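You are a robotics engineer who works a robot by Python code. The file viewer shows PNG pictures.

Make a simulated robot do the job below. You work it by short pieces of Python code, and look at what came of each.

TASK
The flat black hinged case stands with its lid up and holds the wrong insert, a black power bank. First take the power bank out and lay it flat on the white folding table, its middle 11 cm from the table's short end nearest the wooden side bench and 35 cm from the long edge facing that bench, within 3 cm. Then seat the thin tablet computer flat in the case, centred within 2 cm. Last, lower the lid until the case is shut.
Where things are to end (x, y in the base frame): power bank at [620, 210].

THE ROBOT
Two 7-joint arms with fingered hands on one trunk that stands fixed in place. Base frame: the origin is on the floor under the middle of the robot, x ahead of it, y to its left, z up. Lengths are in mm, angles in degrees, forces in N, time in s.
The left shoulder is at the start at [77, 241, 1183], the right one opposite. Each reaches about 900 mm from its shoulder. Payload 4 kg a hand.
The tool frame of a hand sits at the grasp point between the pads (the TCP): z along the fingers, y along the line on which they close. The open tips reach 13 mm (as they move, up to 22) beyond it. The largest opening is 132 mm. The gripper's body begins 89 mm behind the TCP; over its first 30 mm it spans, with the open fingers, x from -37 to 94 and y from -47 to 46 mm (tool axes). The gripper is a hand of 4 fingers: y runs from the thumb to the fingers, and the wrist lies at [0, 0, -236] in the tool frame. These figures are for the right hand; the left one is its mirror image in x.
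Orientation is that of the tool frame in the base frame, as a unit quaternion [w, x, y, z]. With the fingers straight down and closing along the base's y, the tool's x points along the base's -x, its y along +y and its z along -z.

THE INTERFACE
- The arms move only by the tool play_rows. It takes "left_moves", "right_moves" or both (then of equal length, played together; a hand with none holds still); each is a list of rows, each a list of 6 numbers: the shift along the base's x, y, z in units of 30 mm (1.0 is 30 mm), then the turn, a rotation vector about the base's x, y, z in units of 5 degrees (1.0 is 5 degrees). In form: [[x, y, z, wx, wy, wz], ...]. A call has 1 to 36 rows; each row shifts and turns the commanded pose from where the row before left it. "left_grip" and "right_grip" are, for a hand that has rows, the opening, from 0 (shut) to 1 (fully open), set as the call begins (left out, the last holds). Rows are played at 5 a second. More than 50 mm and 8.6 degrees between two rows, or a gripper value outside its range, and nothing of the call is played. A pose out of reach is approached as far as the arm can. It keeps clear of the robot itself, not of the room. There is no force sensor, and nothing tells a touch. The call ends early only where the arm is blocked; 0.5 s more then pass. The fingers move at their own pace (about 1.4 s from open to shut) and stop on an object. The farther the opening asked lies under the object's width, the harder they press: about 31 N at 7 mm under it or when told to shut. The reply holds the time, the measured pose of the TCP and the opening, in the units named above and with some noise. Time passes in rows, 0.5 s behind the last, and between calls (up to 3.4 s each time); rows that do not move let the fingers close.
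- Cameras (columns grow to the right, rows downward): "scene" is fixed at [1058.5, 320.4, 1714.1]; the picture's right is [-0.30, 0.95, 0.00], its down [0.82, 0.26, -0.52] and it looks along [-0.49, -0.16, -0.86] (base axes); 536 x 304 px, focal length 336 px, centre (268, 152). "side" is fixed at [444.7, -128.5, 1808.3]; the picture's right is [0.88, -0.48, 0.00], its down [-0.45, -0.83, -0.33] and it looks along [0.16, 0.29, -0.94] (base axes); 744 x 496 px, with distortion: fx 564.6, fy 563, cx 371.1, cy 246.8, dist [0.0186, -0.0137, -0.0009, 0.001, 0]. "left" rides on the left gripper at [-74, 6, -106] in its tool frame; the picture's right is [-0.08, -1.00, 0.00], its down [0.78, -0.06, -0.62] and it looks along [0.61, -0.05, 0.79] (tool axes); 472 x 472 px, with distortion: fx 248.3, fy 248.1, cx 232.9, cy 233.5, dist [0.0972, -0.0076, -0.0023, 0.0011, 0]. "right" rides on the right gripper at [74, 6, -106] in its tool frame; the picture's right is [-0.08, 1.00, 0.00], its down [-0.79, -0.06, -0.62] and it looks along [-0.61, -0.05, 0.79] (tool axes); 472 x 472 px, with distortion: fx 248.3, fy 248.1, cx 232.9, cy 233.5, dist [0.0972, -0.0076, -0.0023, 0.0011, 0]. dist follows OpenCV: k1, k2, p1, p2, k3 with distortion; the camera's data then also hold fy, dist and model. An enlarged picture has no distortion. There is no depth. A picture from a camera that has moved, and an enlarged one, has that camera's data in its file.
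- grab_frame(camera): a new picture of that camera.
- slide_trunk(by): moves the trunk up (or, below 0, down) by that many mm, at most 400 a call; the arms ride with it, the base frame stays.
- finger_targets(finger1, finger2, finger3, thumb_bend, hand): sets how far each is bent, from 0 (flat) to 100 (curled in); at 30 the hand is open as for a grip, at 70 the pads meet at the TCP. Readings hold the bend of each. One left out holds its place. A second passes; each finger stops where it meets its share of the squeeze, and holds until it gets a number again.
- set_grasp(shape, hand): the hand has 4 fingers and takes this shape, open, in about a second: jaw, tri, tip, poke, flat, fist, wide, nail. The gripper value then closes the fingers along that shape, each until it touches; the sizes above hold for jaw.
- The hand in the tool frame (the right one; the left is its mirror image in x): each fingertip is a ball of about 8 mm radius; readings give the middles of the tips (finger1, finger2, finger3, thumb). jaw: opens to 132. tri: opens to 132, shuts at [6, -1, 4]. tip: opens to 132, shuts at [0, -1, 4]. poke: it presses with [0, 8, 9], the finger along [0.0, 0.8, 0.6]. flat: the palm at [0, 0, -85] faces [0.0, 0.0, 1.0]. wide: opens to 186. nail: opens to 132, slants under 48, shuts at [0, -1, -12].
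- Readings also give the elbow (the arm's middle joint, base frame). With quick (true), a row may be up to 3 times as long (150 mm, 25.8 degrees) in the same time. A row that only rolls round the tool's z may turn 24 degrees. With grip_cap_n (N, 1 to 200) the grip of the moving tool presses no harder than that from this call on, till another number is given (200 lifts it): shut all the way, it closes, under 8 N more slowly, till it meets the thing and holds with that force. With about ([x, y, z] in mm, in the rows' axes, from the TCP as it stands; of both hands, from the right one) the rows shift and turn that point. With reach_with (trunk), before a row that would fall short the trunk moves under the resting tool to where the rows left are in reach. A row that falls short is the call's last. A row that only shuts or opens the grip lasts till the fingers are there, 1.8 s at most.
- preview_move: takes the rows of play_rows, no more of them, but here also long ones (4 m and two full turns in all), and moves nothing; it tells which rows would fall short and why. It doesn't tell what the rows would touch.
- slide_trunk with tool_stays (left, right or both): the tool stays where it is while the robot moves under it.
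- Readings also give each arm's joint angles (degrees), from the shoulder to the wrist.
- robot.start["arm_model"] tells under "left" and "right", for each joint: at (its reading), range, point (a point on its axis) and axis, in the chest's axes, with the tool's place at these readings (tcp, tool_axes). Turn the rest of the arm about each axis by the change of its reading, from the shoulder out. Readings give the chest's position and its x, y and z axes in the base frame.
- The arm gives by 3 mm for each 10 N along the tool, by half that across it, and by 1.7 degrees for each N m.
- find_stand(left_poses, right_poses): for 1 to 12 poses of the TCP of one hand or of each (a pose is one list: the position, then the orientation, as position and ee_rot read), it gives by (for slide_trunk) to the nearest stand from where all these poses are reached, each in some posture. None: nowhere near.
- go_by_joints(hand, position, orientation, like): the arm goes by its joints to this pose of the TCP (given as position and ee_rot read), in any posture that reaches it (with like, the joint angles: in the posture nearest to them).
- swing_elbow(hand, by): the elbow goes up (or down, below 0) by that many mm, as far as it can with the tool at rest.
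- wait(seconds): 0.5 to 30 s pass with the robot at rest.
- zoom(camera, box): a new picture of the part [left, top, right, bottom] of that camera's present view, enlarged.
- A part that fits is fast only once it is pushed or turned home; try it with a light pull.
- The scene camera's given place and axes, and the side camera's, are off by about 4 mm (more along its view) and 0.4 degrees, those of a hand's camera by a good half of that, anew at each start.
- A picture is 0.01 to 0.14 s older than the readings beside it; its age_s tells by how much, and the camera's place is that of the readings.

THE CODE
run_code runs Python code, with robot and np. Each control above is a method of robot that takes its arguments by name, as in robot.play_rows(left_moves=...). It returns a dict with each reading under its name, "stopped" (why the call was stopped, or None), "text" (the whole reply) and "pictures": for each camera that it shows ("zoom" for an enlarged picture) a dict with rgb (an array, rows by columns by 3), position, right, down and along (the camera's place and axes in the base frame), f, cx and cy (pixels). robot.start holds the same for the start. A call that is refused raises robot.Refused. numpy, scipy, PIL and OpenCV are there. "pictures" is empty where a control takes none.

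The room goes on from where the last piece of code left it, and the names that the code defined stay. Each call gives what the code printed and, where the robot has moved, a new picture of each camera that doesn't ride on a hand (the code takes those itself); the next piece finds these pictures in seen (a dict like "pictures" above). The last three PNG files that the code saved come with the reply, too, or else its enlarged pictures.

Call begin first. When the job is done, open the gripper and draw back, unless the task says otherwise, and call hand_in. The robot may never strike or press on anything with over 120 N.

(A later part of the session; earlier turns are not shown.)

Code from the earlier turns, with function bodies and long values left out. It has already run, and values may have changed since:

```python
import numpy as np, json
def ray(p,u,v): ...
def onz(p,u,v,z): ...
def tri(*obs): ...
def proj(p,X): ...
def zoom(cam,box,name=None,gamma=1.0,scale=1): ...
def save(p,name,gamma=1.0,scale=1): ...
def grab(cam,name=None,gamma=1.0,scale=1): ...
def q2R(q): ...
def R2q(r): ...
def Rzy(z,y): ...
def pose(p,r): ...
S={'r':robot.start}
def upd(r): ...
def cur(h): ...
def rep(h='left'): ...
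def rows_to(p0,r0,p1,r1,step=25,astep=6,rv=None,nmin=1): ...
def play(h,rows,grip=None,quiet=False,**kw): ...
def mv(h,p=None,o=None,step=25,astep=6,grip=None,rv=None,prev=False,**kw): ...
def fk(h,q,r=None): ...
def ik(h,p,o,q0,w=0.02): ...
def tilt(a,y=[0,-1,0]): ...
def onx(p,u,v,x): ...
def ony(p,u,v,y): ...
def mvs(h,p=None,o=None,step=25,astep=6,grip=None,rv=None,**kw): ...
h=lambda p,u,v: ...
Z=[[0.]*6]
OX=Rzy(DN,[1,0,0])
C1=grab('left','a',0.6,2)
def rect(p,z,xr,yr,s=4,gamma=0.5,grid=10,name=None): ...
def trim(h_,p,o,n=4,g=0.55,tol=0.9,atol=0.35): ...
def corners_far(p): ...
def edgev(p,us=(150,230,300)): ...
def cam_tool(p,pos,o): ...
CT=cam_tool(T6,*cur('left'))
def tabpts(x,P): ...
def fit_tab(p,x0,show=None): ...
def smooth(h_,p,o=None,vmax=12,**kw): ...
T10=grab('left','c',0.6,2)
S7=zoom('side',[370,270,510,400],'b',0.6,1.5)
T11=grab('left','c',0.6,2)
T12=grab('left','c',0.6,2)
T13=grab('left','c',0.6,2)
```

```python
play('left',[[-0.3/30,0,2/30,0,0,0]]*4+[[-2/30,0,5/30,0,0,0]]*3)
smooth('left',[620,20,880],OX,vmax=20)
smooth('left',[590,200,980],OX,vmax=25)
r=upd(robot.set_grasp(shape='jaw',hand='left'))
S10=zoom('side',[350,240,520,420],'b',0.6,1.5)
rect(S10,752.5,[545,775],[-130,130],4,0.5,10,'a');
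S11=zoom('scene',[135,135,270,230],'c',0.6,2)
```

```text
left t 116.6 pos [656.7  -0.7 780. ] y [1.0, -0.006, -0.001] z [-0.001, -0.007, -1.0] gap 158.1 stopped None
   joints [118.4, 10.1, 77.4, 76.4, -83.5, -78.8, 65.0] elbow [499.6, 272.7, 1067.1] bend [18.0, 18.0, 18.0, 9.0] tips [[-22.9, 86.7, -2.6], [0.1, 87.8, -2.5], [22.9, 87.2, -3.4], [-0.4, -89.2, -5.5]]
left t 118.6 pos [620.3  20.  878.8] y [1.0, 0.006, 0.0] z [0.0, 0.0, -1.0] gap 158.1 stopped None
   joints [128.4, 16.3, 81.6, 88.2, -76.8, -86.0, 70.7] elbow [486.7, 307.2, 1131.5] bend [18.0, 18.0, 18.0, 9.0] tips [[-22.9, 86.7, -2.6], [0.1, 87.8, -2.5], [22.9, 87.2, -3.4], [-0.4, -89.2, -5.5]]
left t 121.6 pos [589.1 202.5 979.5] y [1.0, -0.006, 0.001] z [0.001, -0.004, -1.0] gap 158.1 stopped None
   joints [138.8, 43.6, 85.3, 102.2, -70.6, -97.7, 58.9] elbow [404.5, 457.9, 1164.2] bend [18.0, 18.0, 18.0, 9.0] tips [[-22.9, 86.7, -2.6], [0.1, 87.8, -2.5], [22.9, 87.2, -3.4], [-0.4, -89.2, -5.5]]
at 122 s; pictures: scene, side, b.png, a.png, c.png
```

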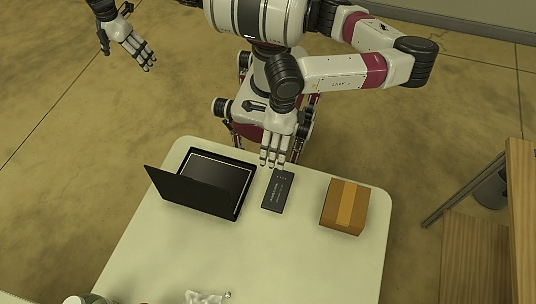

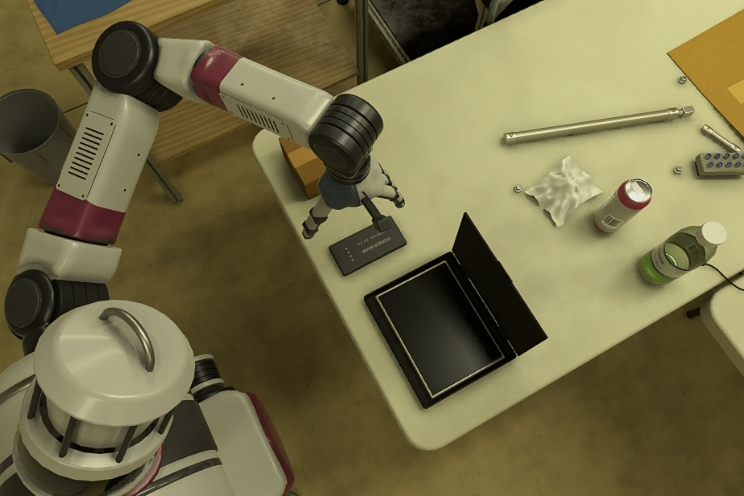

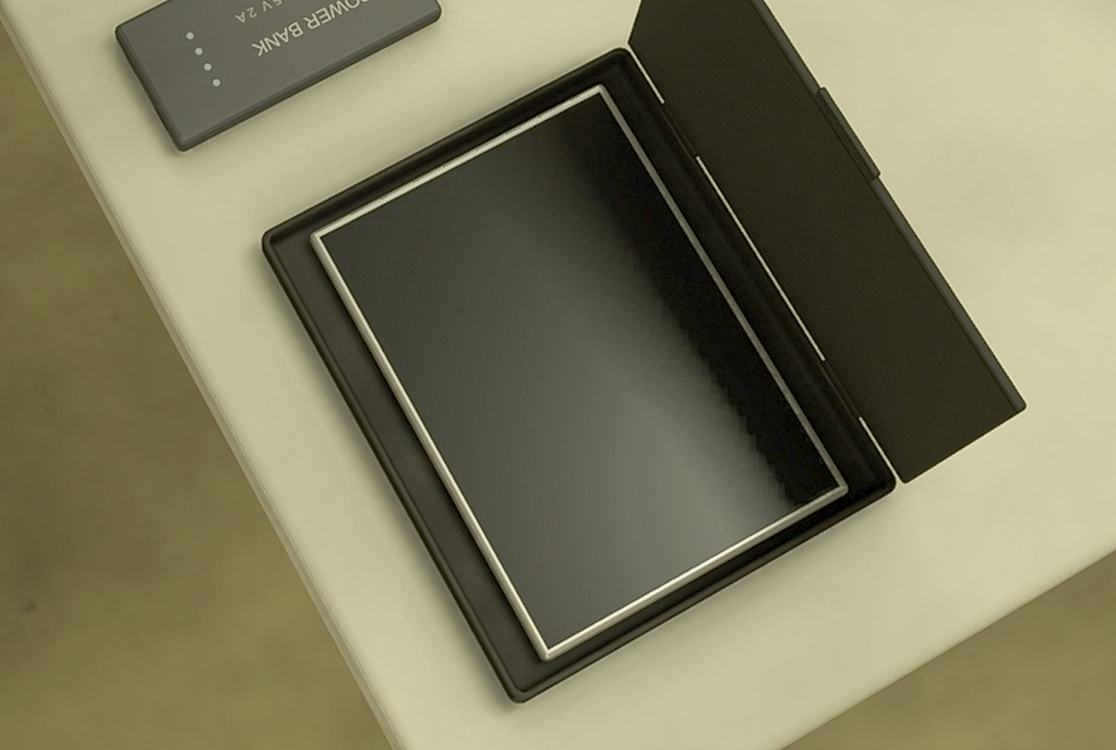

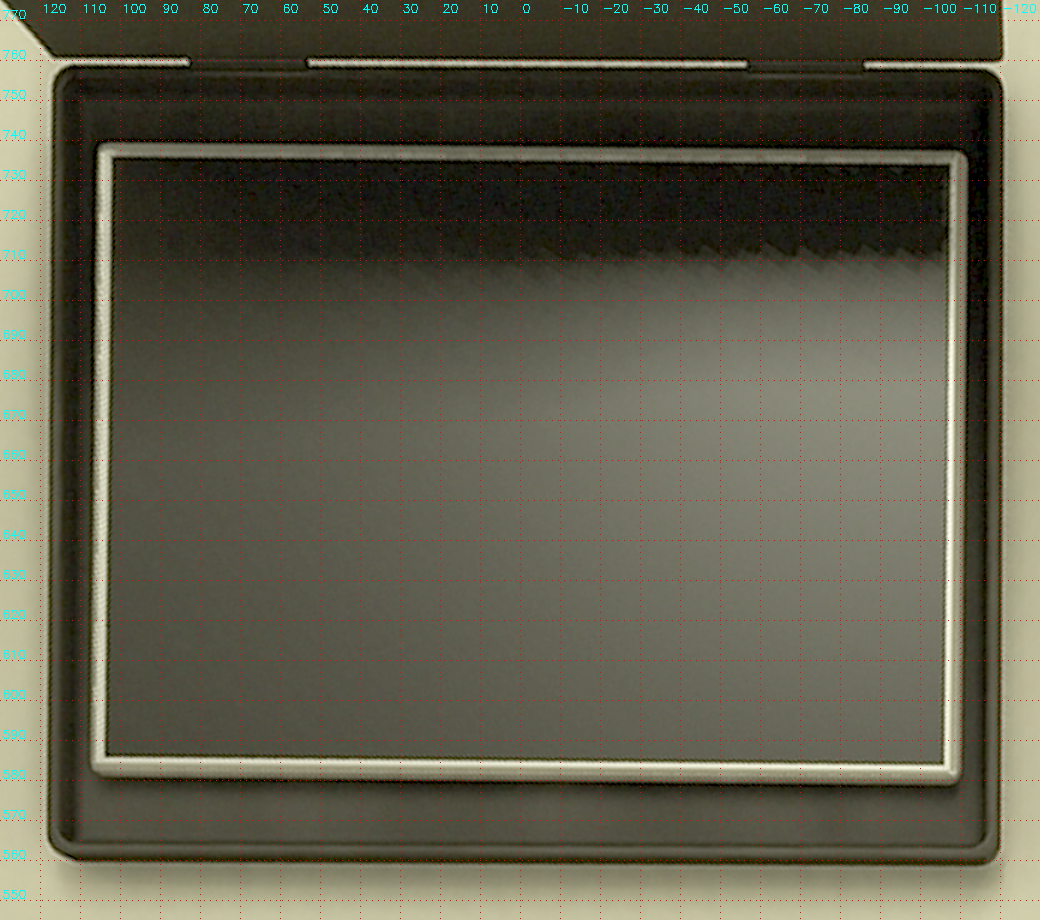

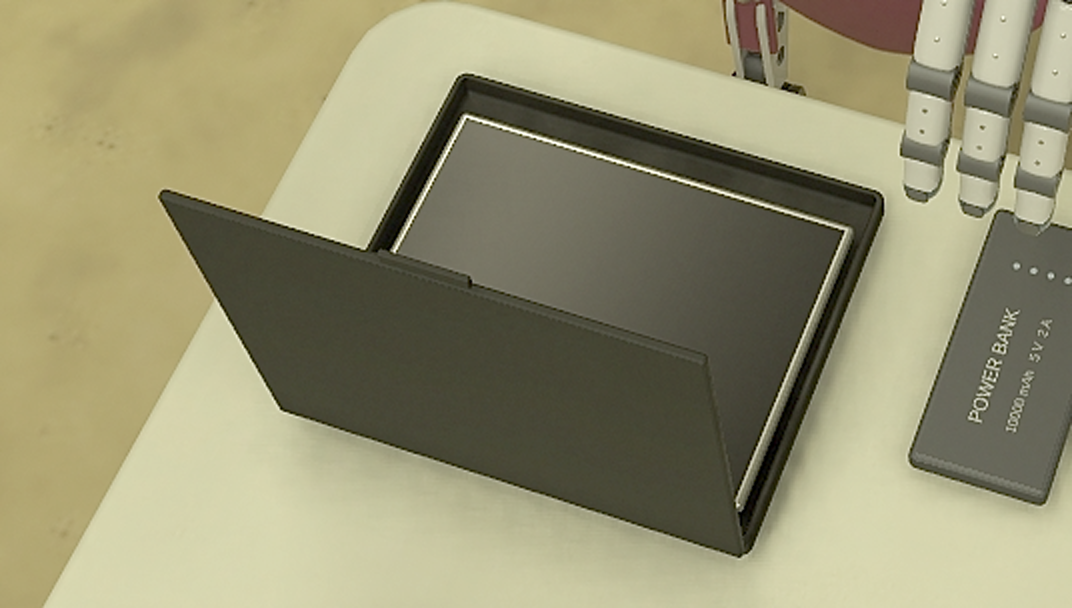

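```python
def OB(b):
    b=np.radians(b);return Rzy([np.cos(b),0,-np.sin(b)],[np.sin(b),0,np.cos(b)])
H=np.array([764,0,756.])
def U(t): t=np.radians(t);return np.array([-np.cos(t),0,np.sin(t)])
def Nn(t): t=np.radians(t);return np.array([np.sin(t),0,np.cos(t)])
q=np.array(S['r']['left_joint angles'])
for th in range(90,-1,-15):
    q,e,el=ik('left',H+188*U(th),OB(42+th/3),q);print(th,q,round(e,2),el)
smooth('left',[700,120,1010],OB(72),vmax=20)
D1=grab('left','a',0.6,2)
smooth('left',[735,0,1005],OB(72),vmax=20)
D2=grab('left','b',0.6,2)
```

```text
90 [132.13   5.45  80.44  62.07 -86.2  -81.09  56.38] 0.01 [ 487.53  244.21 1152.09]
75 [134.68  12.14  79.32  83.14 -91.88 -78.34  71.49] 0.01 [ 480.56  284.44 1165.26]
60 [135.63  15.49  77.65  99.17 -99.48 -77.13  85.51] 0.01 [ 476.06  304.49 1168.71]
45 [ 134.65   16.11   75.11  111.41 -109.09  -77.91   99.02] 0.01 [ 477.66  308.44 1161.74]
30 [ 131.5    14.34   71.2   119.72 -120.37  -80.84  111.38] 0.01 [ 485.28  298.56 1142.5 ]
15 [ 126.43   10.94   65.54  123.57 -132.49  -85.1   121.48] 0.0 [ 494.76  279.44 1110.94]
0 [ 120.27    7.07   58.65  122.64 -144.24  -88.9   128.71] 0.0 [ 500.63  257.95 1071.31]
left t 124.9 pos [ 701.7  118.5 1011.4] y [0.953, 0.005, 0.302] z [0.302, 0.004, -0.953] gap 132.0 stopped None
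   joints [139.2, 27.7, 85.1, 87.1, -84.1, -88.6, 59.3] elbow [449.4, 374.9, 1179.8] bend [30.0, 30.0, 30.0, 27.0] tips [[-23.3, 74.0, 4.6], [0.4, 73.9, 5.7], [23.0, 73.9, 5.3], [0.0, -75.0, 4.1]]
left t 127.2 pos [ 734.3    0.1 1005.6] y [0.949, -0.004, 0.314] z [0.314, -0.002, -0.949] gap 132.0 stopped None
   joints [137.5, 7.7, 84.3, 67.2, -84.2, -86.8, 59.0] elbow [477.3, 258.1, 1182.6] bend [30.0, 30.0, 30.0, 27.0] tips [[-23.3, 74.0, 4.6], [0.4, 73.9, 5.7], [23.0, 73.9, 5.3], [0.0, -75.0, 4.1]]
at 127 s; pictures: scene, side, a.png, b.png
```

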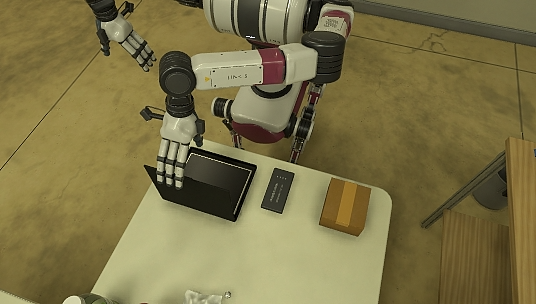

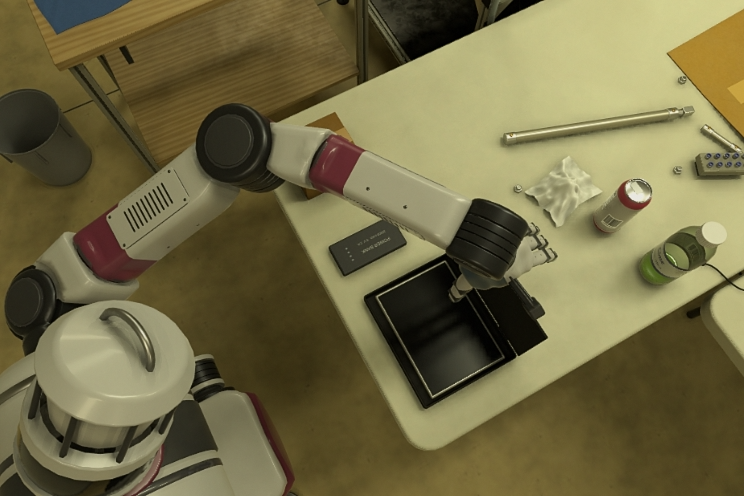

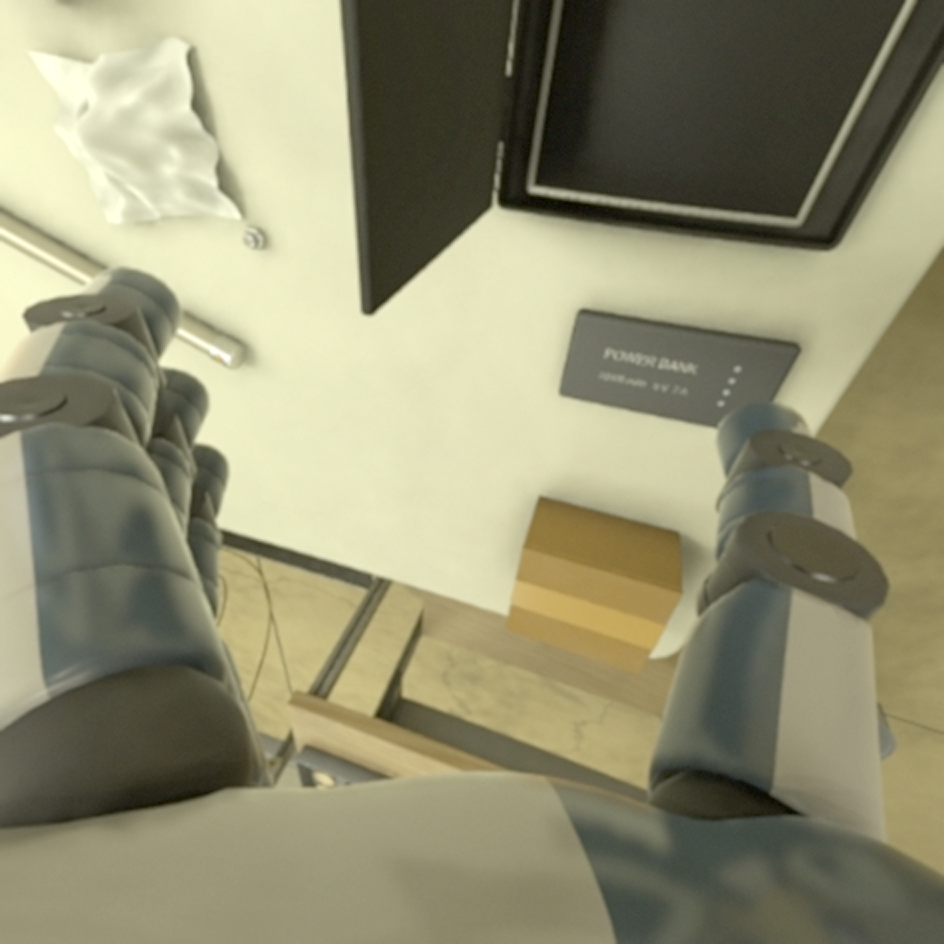

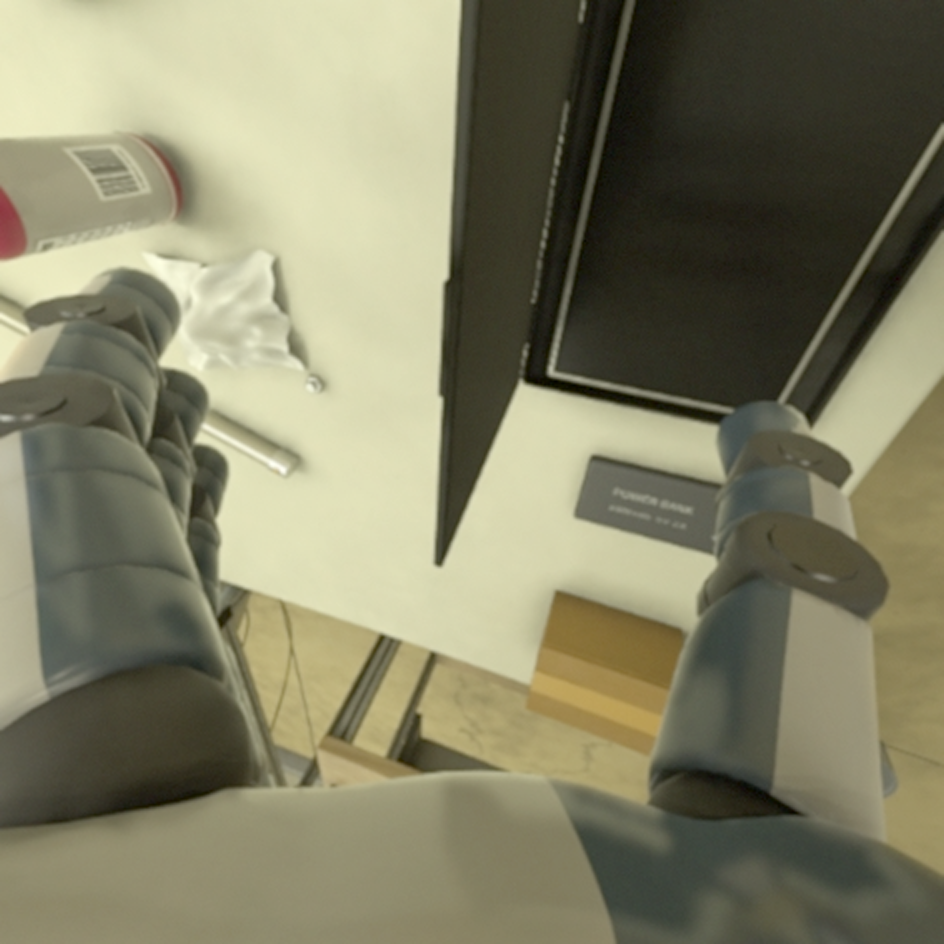

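```python
print('top',tri(h(D1,368,313),h(D2,439,566)))
print('hinge',tri(h(D1,495,203),h(D2,522,378)))
print('front',tri(h(D1,835,248),h(C1,672,303)))
print('tab',onx(*h(D2,446,280),760),onx(*h(D2,441,395),760))
play('left',Z*2,grip=0.24,grip_cap_n=10)
play('left',Z*2)
D3=grab('left','b',0.6,2)
```

```text
top (array([756.41, 116.3 , 954.58]), [0.1, 0.1])
hinge (array([764.42, 115.58, 746.6 ]), [1.0, 1.0])
front (array([568.41, 111.45, 768.53]), [1.6, 1.6])
tab [760.   -19.91 954.06] [760.   22.  953.6]
left t 129.9 pos [ 734.4   -0.2 1005.3] y [0.949, -0.003, 0.316] z [0.316, -0.0, -0.949] gap 31.6 stopped None
   joints [137.5, 7.7, 84.3, 67.3, -84.2, -86.7, 59.0] elbow [477.3, 258.1, 1182.6] bend [61.0, 61.0, 61.0, 61.0] tips [[-22.9, 23.2, 5.1], [0.4, 23.0, 4.7], [23.0, 23.3, 5.9], [0.0, -25.8, 3.7]]
left t 130.4 pos [ 734.4   -0.2 1005.3] y [0.949, -0.003, 0.316] z [0.316, -0.0, -0.949] gap 31.6 stopped None
   joints [137.5, 7.7, 84.3, 67.3, -84.2, -86.7, 59.0] elbow [477.3, 258.1, 1182.6] bend [61.0, 61.0, 61.0, 61.0] tips [[-23.1, 24.3, 5.1], [-0.2, 23.3, 4.8], [22.9, 24.0, 4.9], [0.0, -25.8, 3.7]]
at 130 s; pictures: scene, side, b.png
```

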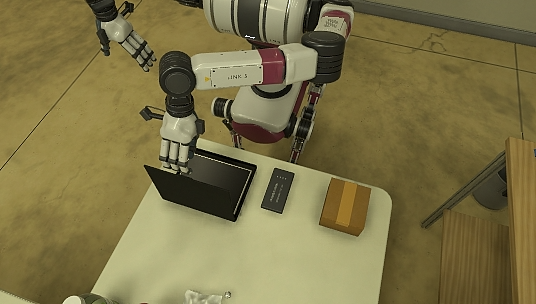

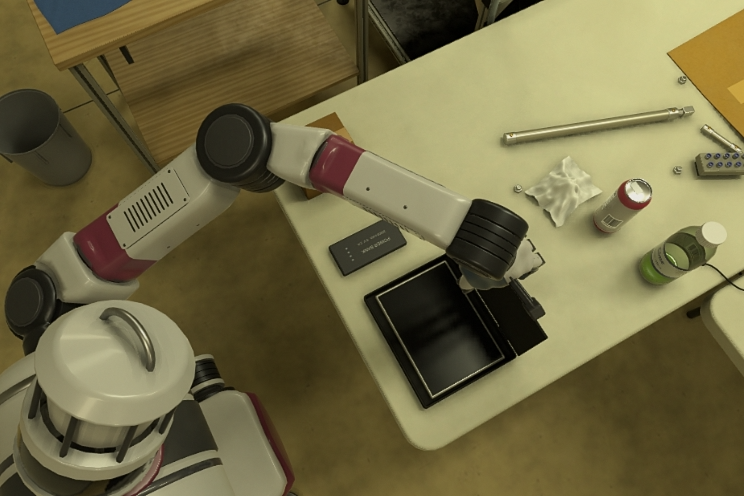

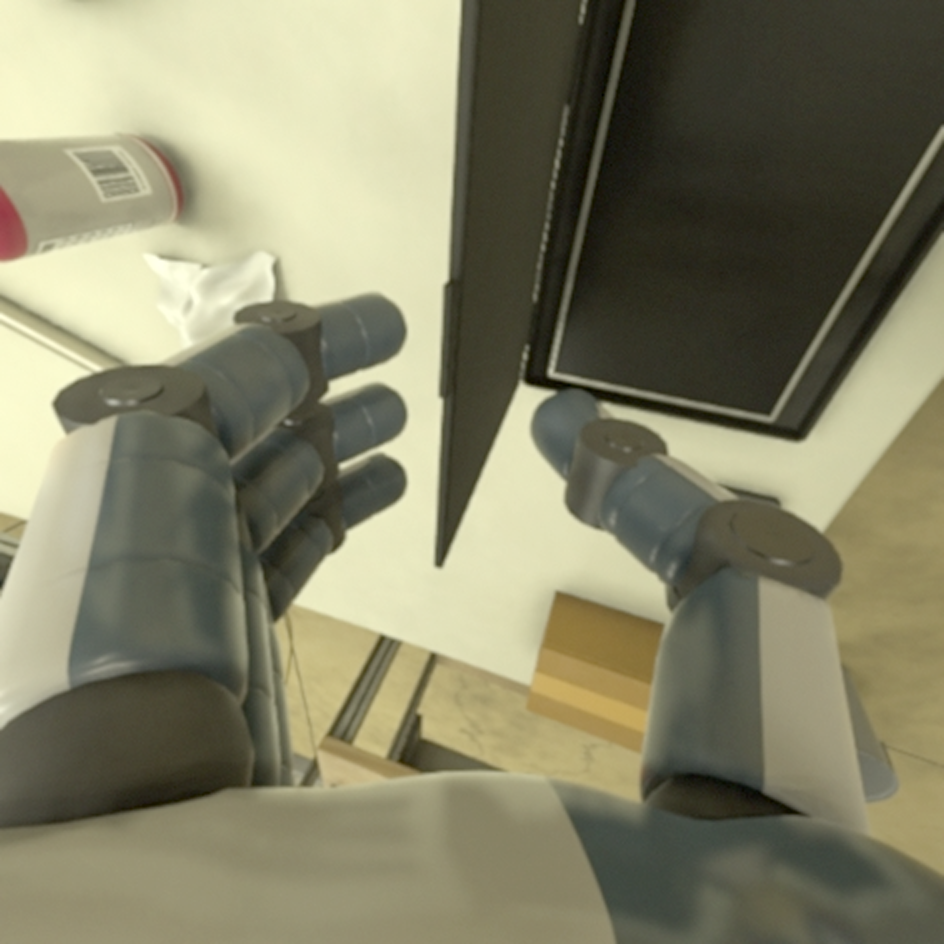

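```python
H=np.array([764.5,0,757.])
def lidpose(th,b=None,r=188,half=18.3,off=0):
    b=42+th/3 if b is None else b
    o=OB(b);M=o.as_matrix();a=np.radians(b-th)
    mid=H+(r-half*abs(np.sin(a)))*U(th)+off*Nn(th)
    return mid-4.5*M[:,2]+1.0*M[:,1],o
p,o=lidpose(87.8);print(p)
smooth('left',p+[0,0,38],o,vmax=10)
smooth('left',p,o,vmax=6)
play('left',Z*3,grip=0.14)
D4=grab('left','b',0.6,2)
```

```text
[756.98   0.   944.24]
left t 131.7 pos [756.5   1.8 982.2] y [0.949, -0.004, 0.314] z [0.314, -0.002, -0.949] gap 31.6 stopped None
   joints [134.4, 6.0, 83.8, 62.4, -86.2, -85.1, 56.0] elbow [484.0, 250.3, 1169.4] bend [61.0, 61.0, 61.0, 61.0] tips [[-23.1, 24.3, 5.1], [-0.2, 23.3, 4.8], [22.9, 24.0, 4.9], [0.0, -25.8, 3.7]]
left t 134.2 pos [758.3  -0.9 943.1] y [0.946, 0.002, 0.324] z [0.324, -0.003, -0.946] gap 31.6 stopped None
   joints [130.8, 6.9, 82.6, 65.8, -89.5, -81.7, 59.2] elbow [488.8, 250.5, 1146.7] bend [61.0, 61.0, 61.0, 61.0] tips [[-23.1, 24.3, 5.1], [-0.2, 23.3, 4.8], [22.9, 24.0, 4.9], [0.0, -25.8, 3.7]]
left t 135.4 pos [758.1  -1.  943.5] y [0.946, 0.003, 0.325] z [0.325, -0.001, -0.946] gap 18.5 stopped None
   joints [130.9, 6.9, 82.6, 65.8, -89.4, -81.7, 59.2] elbow [488.8, 250.5, 1146.7] bend [64.0, 65.0, 65.0, 64.0] tips [[-22.9, 16.9, 4.8], [0.0, 16.7, 4.7], [23.1, 16.6, 6.1], [0.2, -17.8, 2.5]]
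at 135 s; pictures: scene, side, b.png
```

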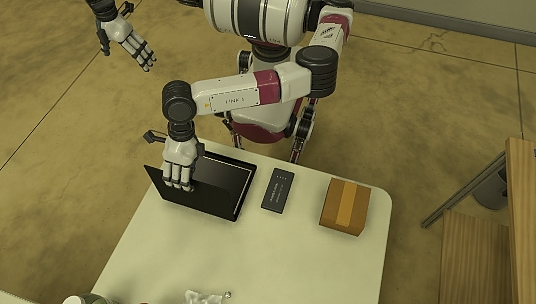

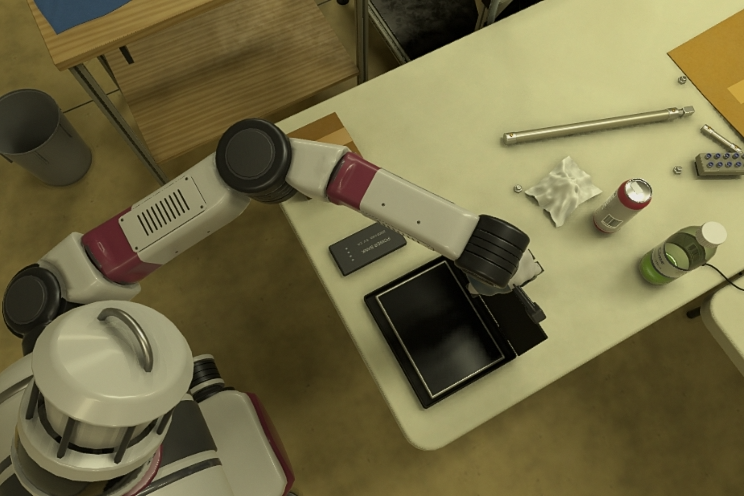

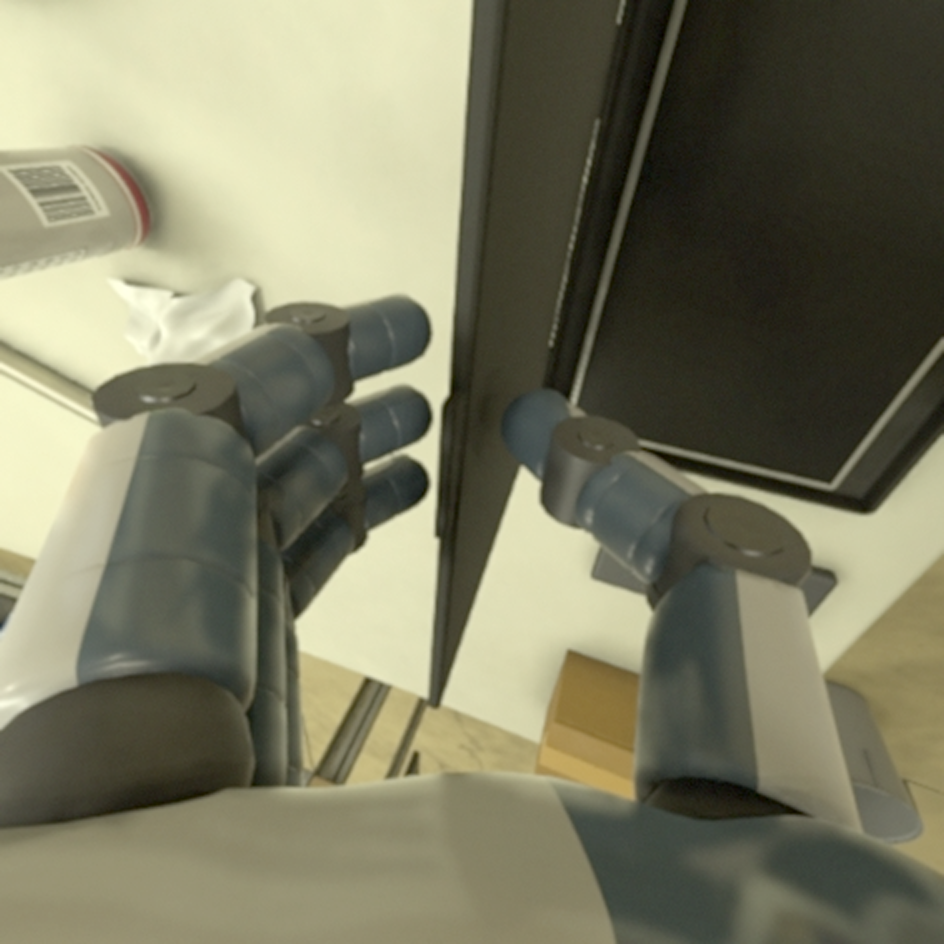

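```python
def arc(t0,t1,dth=1.5,**kw):
    n=int(np.ceil(abs(t1-t0)/dth));ths=np.linspace(t0,t1,n+1)
    ps=[lidpose(t,**kw) for t in ths]
    p0,r0=cur('left');corr=(ps[0][0]-p0)*0.6/n
    rows=[list(map(float,np.r_[(b[0]-a[0]+corr)/30,(b[1]*a[1].inv()).as_rotvec(degrees=True)/5])) for a,b in zip(ps[:-1],ps[1:])]
    tx=robot.preview_move(left_moves=rows)['text']
    if 'every row is in reach' not in tx: print(tx);raise RuntimeError('short')
    play('left',rows+Z);print('target',ps[-1][0])
arc(87.8,60)
D5=grab('left','b',0.6,2)
S12=zoom('side',[350,240,520,420],'a',0.6,1.5)
```

```text
left t 139.6 pos [670.8  -3.2 921.2] y [0.881, 0.002, 0.473] z [0.473, -0.001, -0.881] gap 18.1 stopped None
   joints [135.0, 15.4, 78.9, 99.2, -100.2, -78.4, 85.7] elbow [476.4, 302.7, 1169.3] bend [65.0, 65.0, 65.0, 65.0] tips [[-23.5, 17.4, 5.2], [0.0, 16.7, 4.7], [23.1, 16.6, 6.1], [0.1, -18.6, 4.2]]
target [669.59   0.   923.7 ]
at 140 s; pictures: scene, side, b.png, a.png
```

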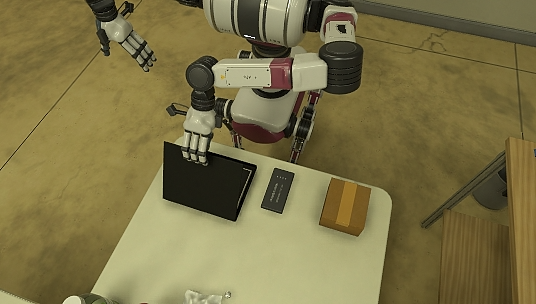

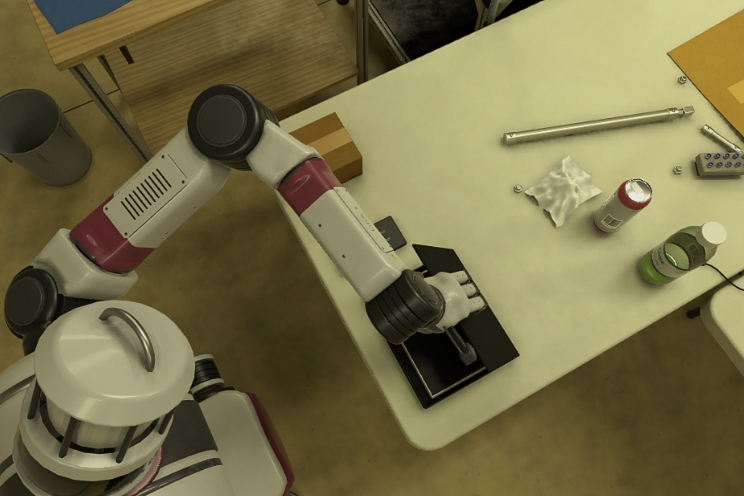

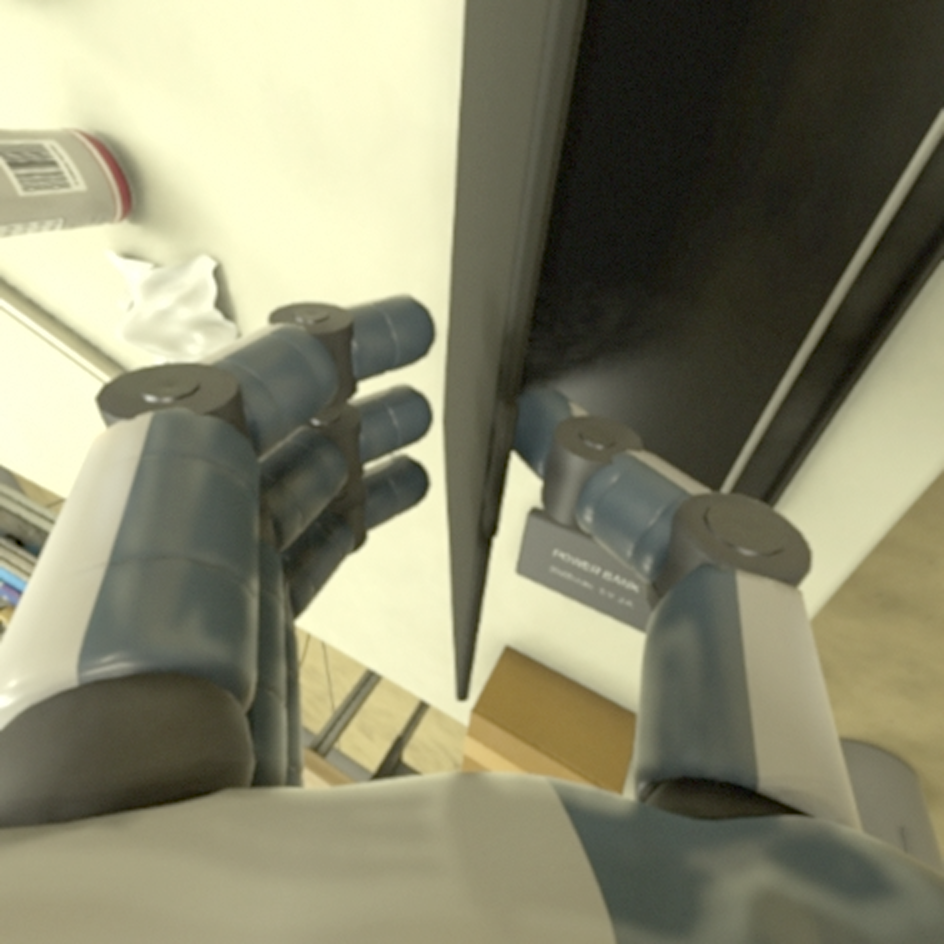

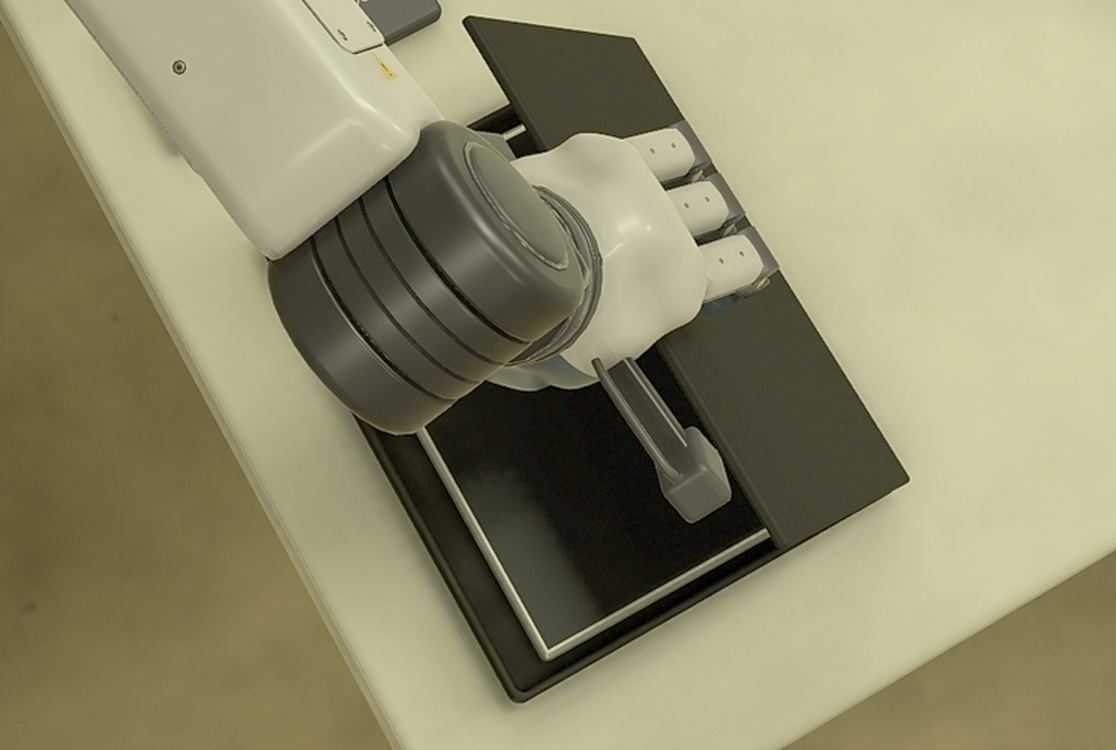

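```python
arc(60,35)
D6=grab('left','c',0.6,2)
arc(35,15)
D7=grab('left','b',0.6,2)
S13=zoom('scene',[150,125,270,225],'a',0.6,2)
```

```text
left t 143.5 pos [612.6   0.  866.8] y [0.805, 0.001, 0.594] z [0.594, 0.0, -0.805] gap 18.1 stopped None
   joints [132.7, 15.0, 72.5, 117.0, -116.4, -79.4, 107.3] elbow [482.0, 303.9, 1153.1] bend [65.0, 65.0, 65.0, 65.0] tips [[-23.5, 17.4, 5.2], [0.0, 16.7, 4.7], [23.1, 16.6, 6.1], [0.1, -18.6, 4.2]]
target [613.44   0.   865.69]
left t 146.6 pos [591.   -0.6 807.4] y [0.729, -0.002, 0.685] z [0.685, 0.001, -0.729] gap 20.2 stopped None
   joints [127.5, 10.8, 65.0, 122.8, -132.1, -84.0, 121.4] elbow [496.1, 277.1, 1118.9] bend [65.0, 65.0, 65.0, 64.0] tips [[-23.5, 17.4, 5.2], [0.0, 16.7, 4.7], [23.1, 16.6, 6.1], [0.7, -19.3, 2.9]]
target [589.94   0.   807.12]
at 147 s; pictures: scene, side, c.png, b.png, a.png
```

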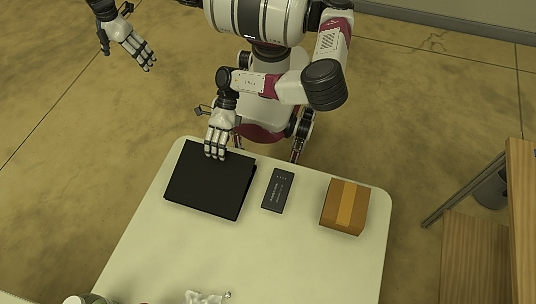

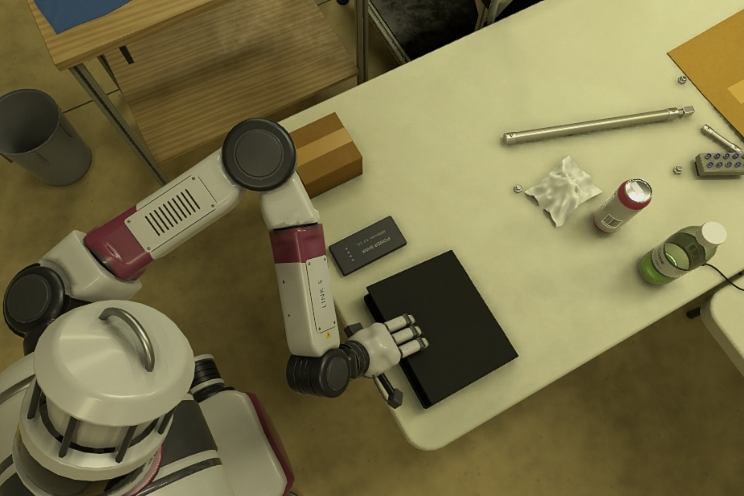

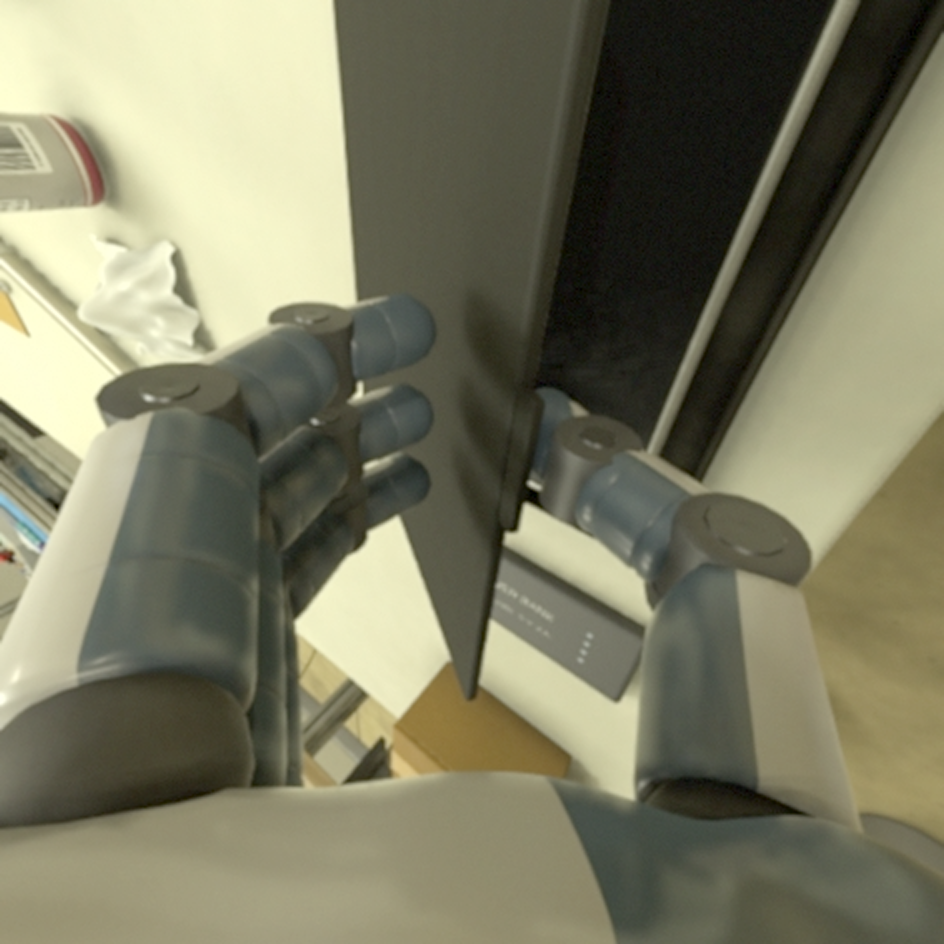

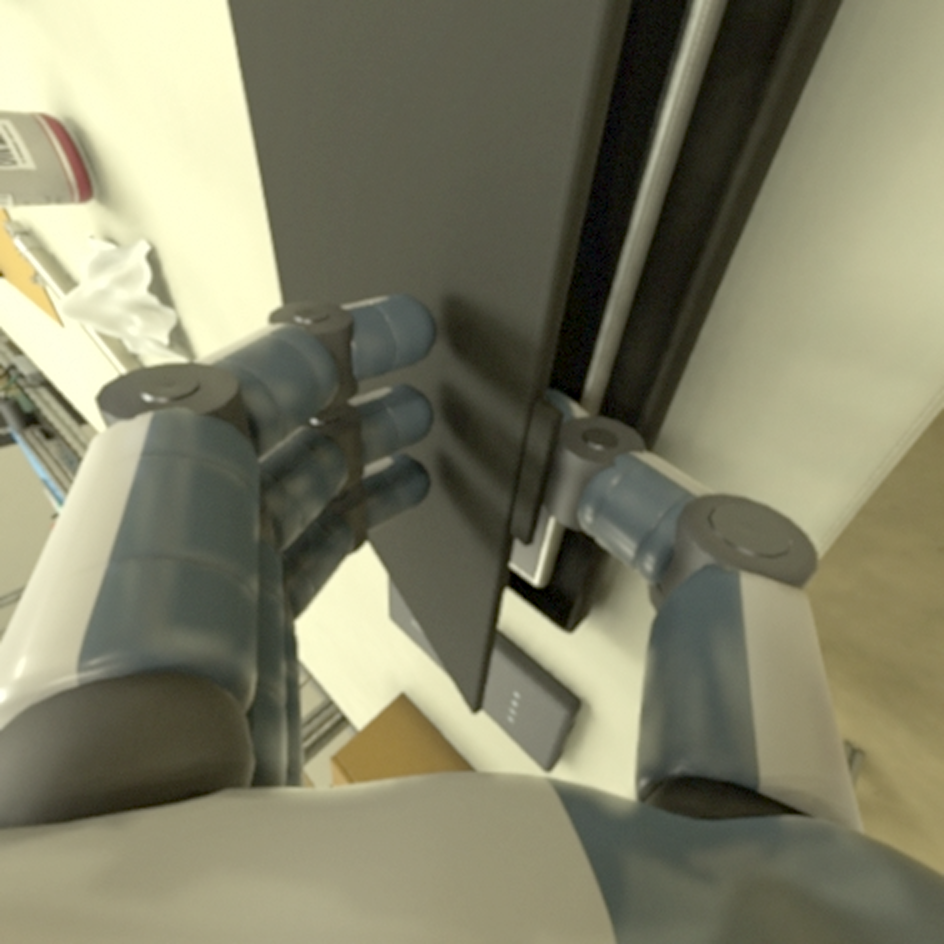

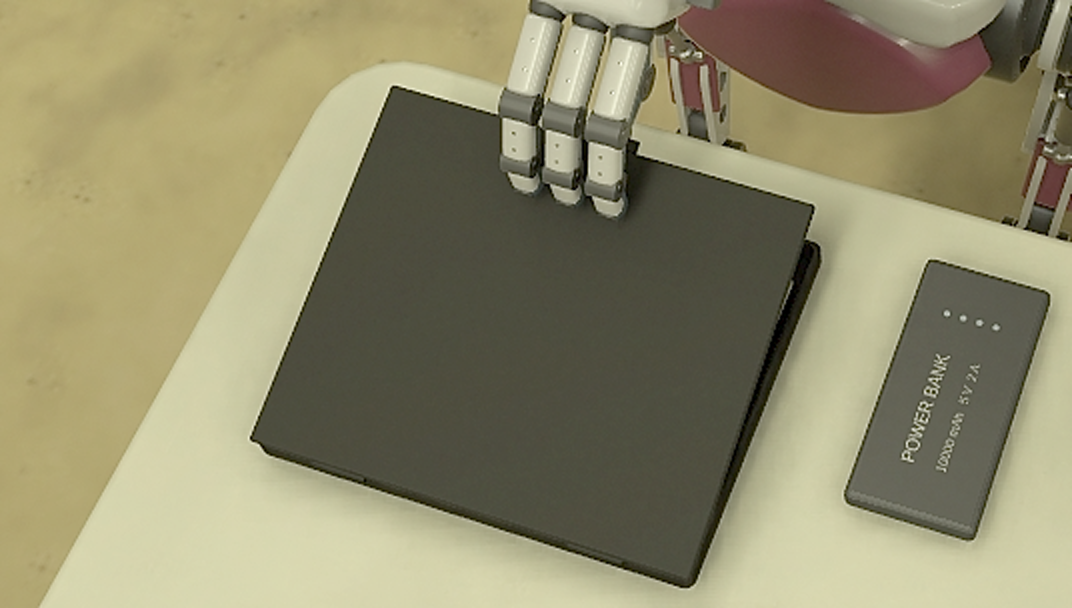

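```python
ZT=zoom('left',[240,175,330,290],'a',0.5,2)
def onplane(p,u,v,P0,n):
    o,d=ray(p,u,v);return o+d*((P0-o)@n)/(d@n)
def thumb():
    p,o=cur('left');return p+o.apply(S['r']['left_fingertips'][3])
print('thumb',thumb())
for uv in [(561,410),(531,545),(535,402),(478,712)]:
    P=onplane(*h(D7,*uv),H,Nn(14));print(uv,P,'r',(P-H)@U(14))
print(ony(*h(D7,561,410),-22),ony(*h(D7,531,545),22),ony(*h(D7,478,712),118))
print('wall foot',onz(*h(D7,838,10),740.5),onz(*h(D7,700,340),740.5),onz(*h(D7,655,440),740.5),'rim corner',onz(*h(D7,570,630),754))
```

```text
thumb [578.92   0.14 792.07]
(561, 410) [565.33 -20.58 806.66] r 205.26919758399407
(531, 545) [565.03  20.15 806.73] r 205.57589288365324
(535, 402) [573.1  -18.18 804.72] r 197.26192646103314
(478, 712) [572.93 121.79 804.76] r 197.4315782805558
[564.16 -22.   808.82] [565.89  22.   805.13] [571.94 118.   806.37]
wall foot [563.99 -82.91 740.5 ] [563.46 -17.98 740.5 ] [564.74  17.27 740.5 ] rim corner [565.98 112.81 754.  ]
at 147 s; pictures: a.png
```

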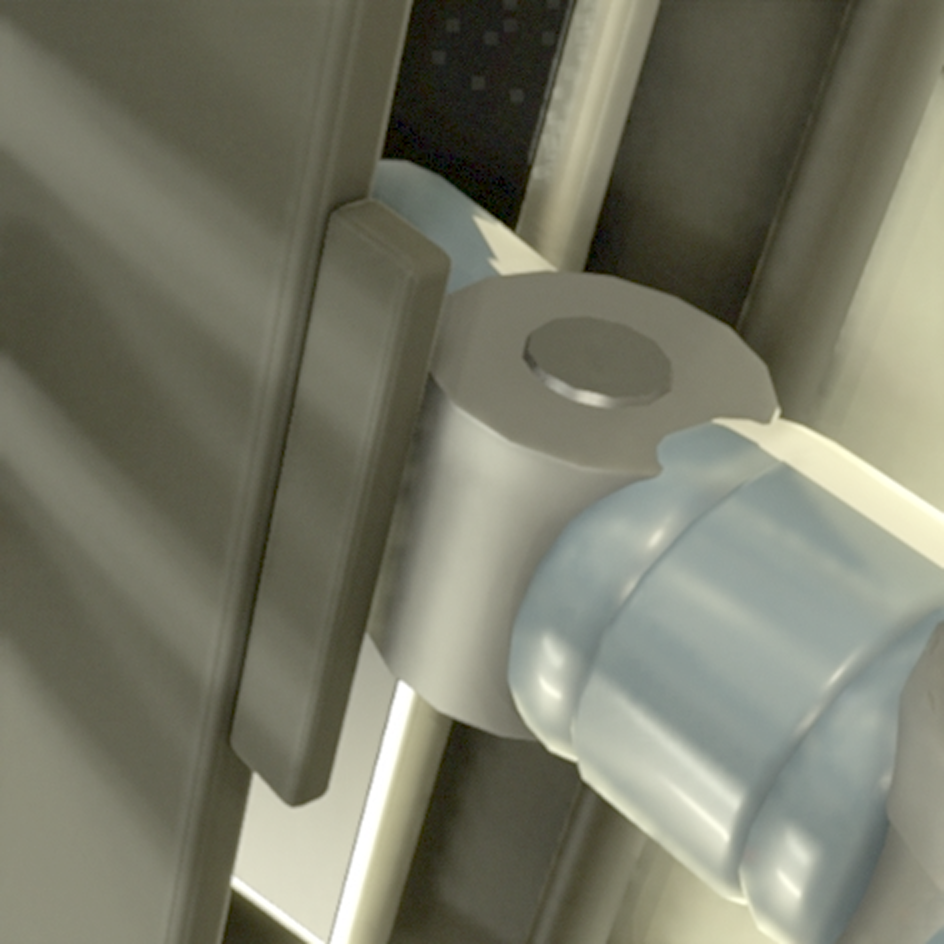

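```python
k1=onx(CT,599/2,437/2,-10.5);k2=onx(CT,750/2,530/2,-13);print(k1,k2, onx(CT,644/2,445/2,-10.5), onx(CT,817/2,550/2,-13))
tt=np.array([0,-19,3.5])
for b in (47,52,56):
    o=OB(b);print(b,[o.apply(np.r_[0,k[1:]]-tt) for k in (k1,k2,np.array([0,17,5.]),np.array([0,-47,-89.]))])
```

```text
[-10.5  -29.05 -10.86] [-13.   -48.59 -41.75] [-10.5  -38.86 -13.05] [-13.   -57.88 -45.64]
47 [array([-17.14,   0.  ,   3.64]), array([-52.51,   0.  ,  12.91]), array([27.35,  0.  , 23.45]), array([-83.56,   0.  ,  48.55])]
52 [array([-16.76,   0.  ,   5.12]), array([-51.18,   0.  ,  17.44]), array([29.29,  0.  , 20.98]), array([-79.01,   0.  ,  55.65])]
56 [array([-16.36,   0.  ,   6.28]), array([-49.84,   0.  ,  20.97]), array([30.68,  0.  , 18.89]), array([-74.94,   0.  ,  61.03])]
at 147 s; pictures: none, as the robot has not moved
```

```python
def thumb_path(pts,step=2.0):
    a=thumb()[[0,2]];rows=[]
    for b in pts:
        b=np.array(b,float);n=max(1,int(np.ceil(np.linalg.norm(b-a)/step)));d=(b-a)/n/30
        rows+=[[float(d[0]),0,float(d[1]),0,0,0]]*n;a=b
    play('left',rows+Z);print('thumb',thumb())
thumb_path([(572,780),(565,769)],2.5)
D8=grab('left','b',0.6,2)
ZT=zoom('left',[220,150,360,300],'a',0.5,2)
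```

```text
left t 149.6 pos [575.1   0.3 784.8] y [0.726, -0.001, 0.687] z [0.687, 0.001, -0.726] gap 18.3 stopped None
   joints [124.5, 9.7, 63.1, 124.0, -135.5, -85.8, 124.4] elbow [497.8, 270.7, 1098.4] bend [65.0, 65.0, 65.0, 65.0] tips [[-23.5, 17.4, 5.2], [0.0, 16.7, 4.7], [23.1, 16.6, 6.1], [0.2, -19.0, 4.4]]
thumb [564.32   0.52 768.55]
at 150 s; pictures: scene, side, b.png, a.png
```

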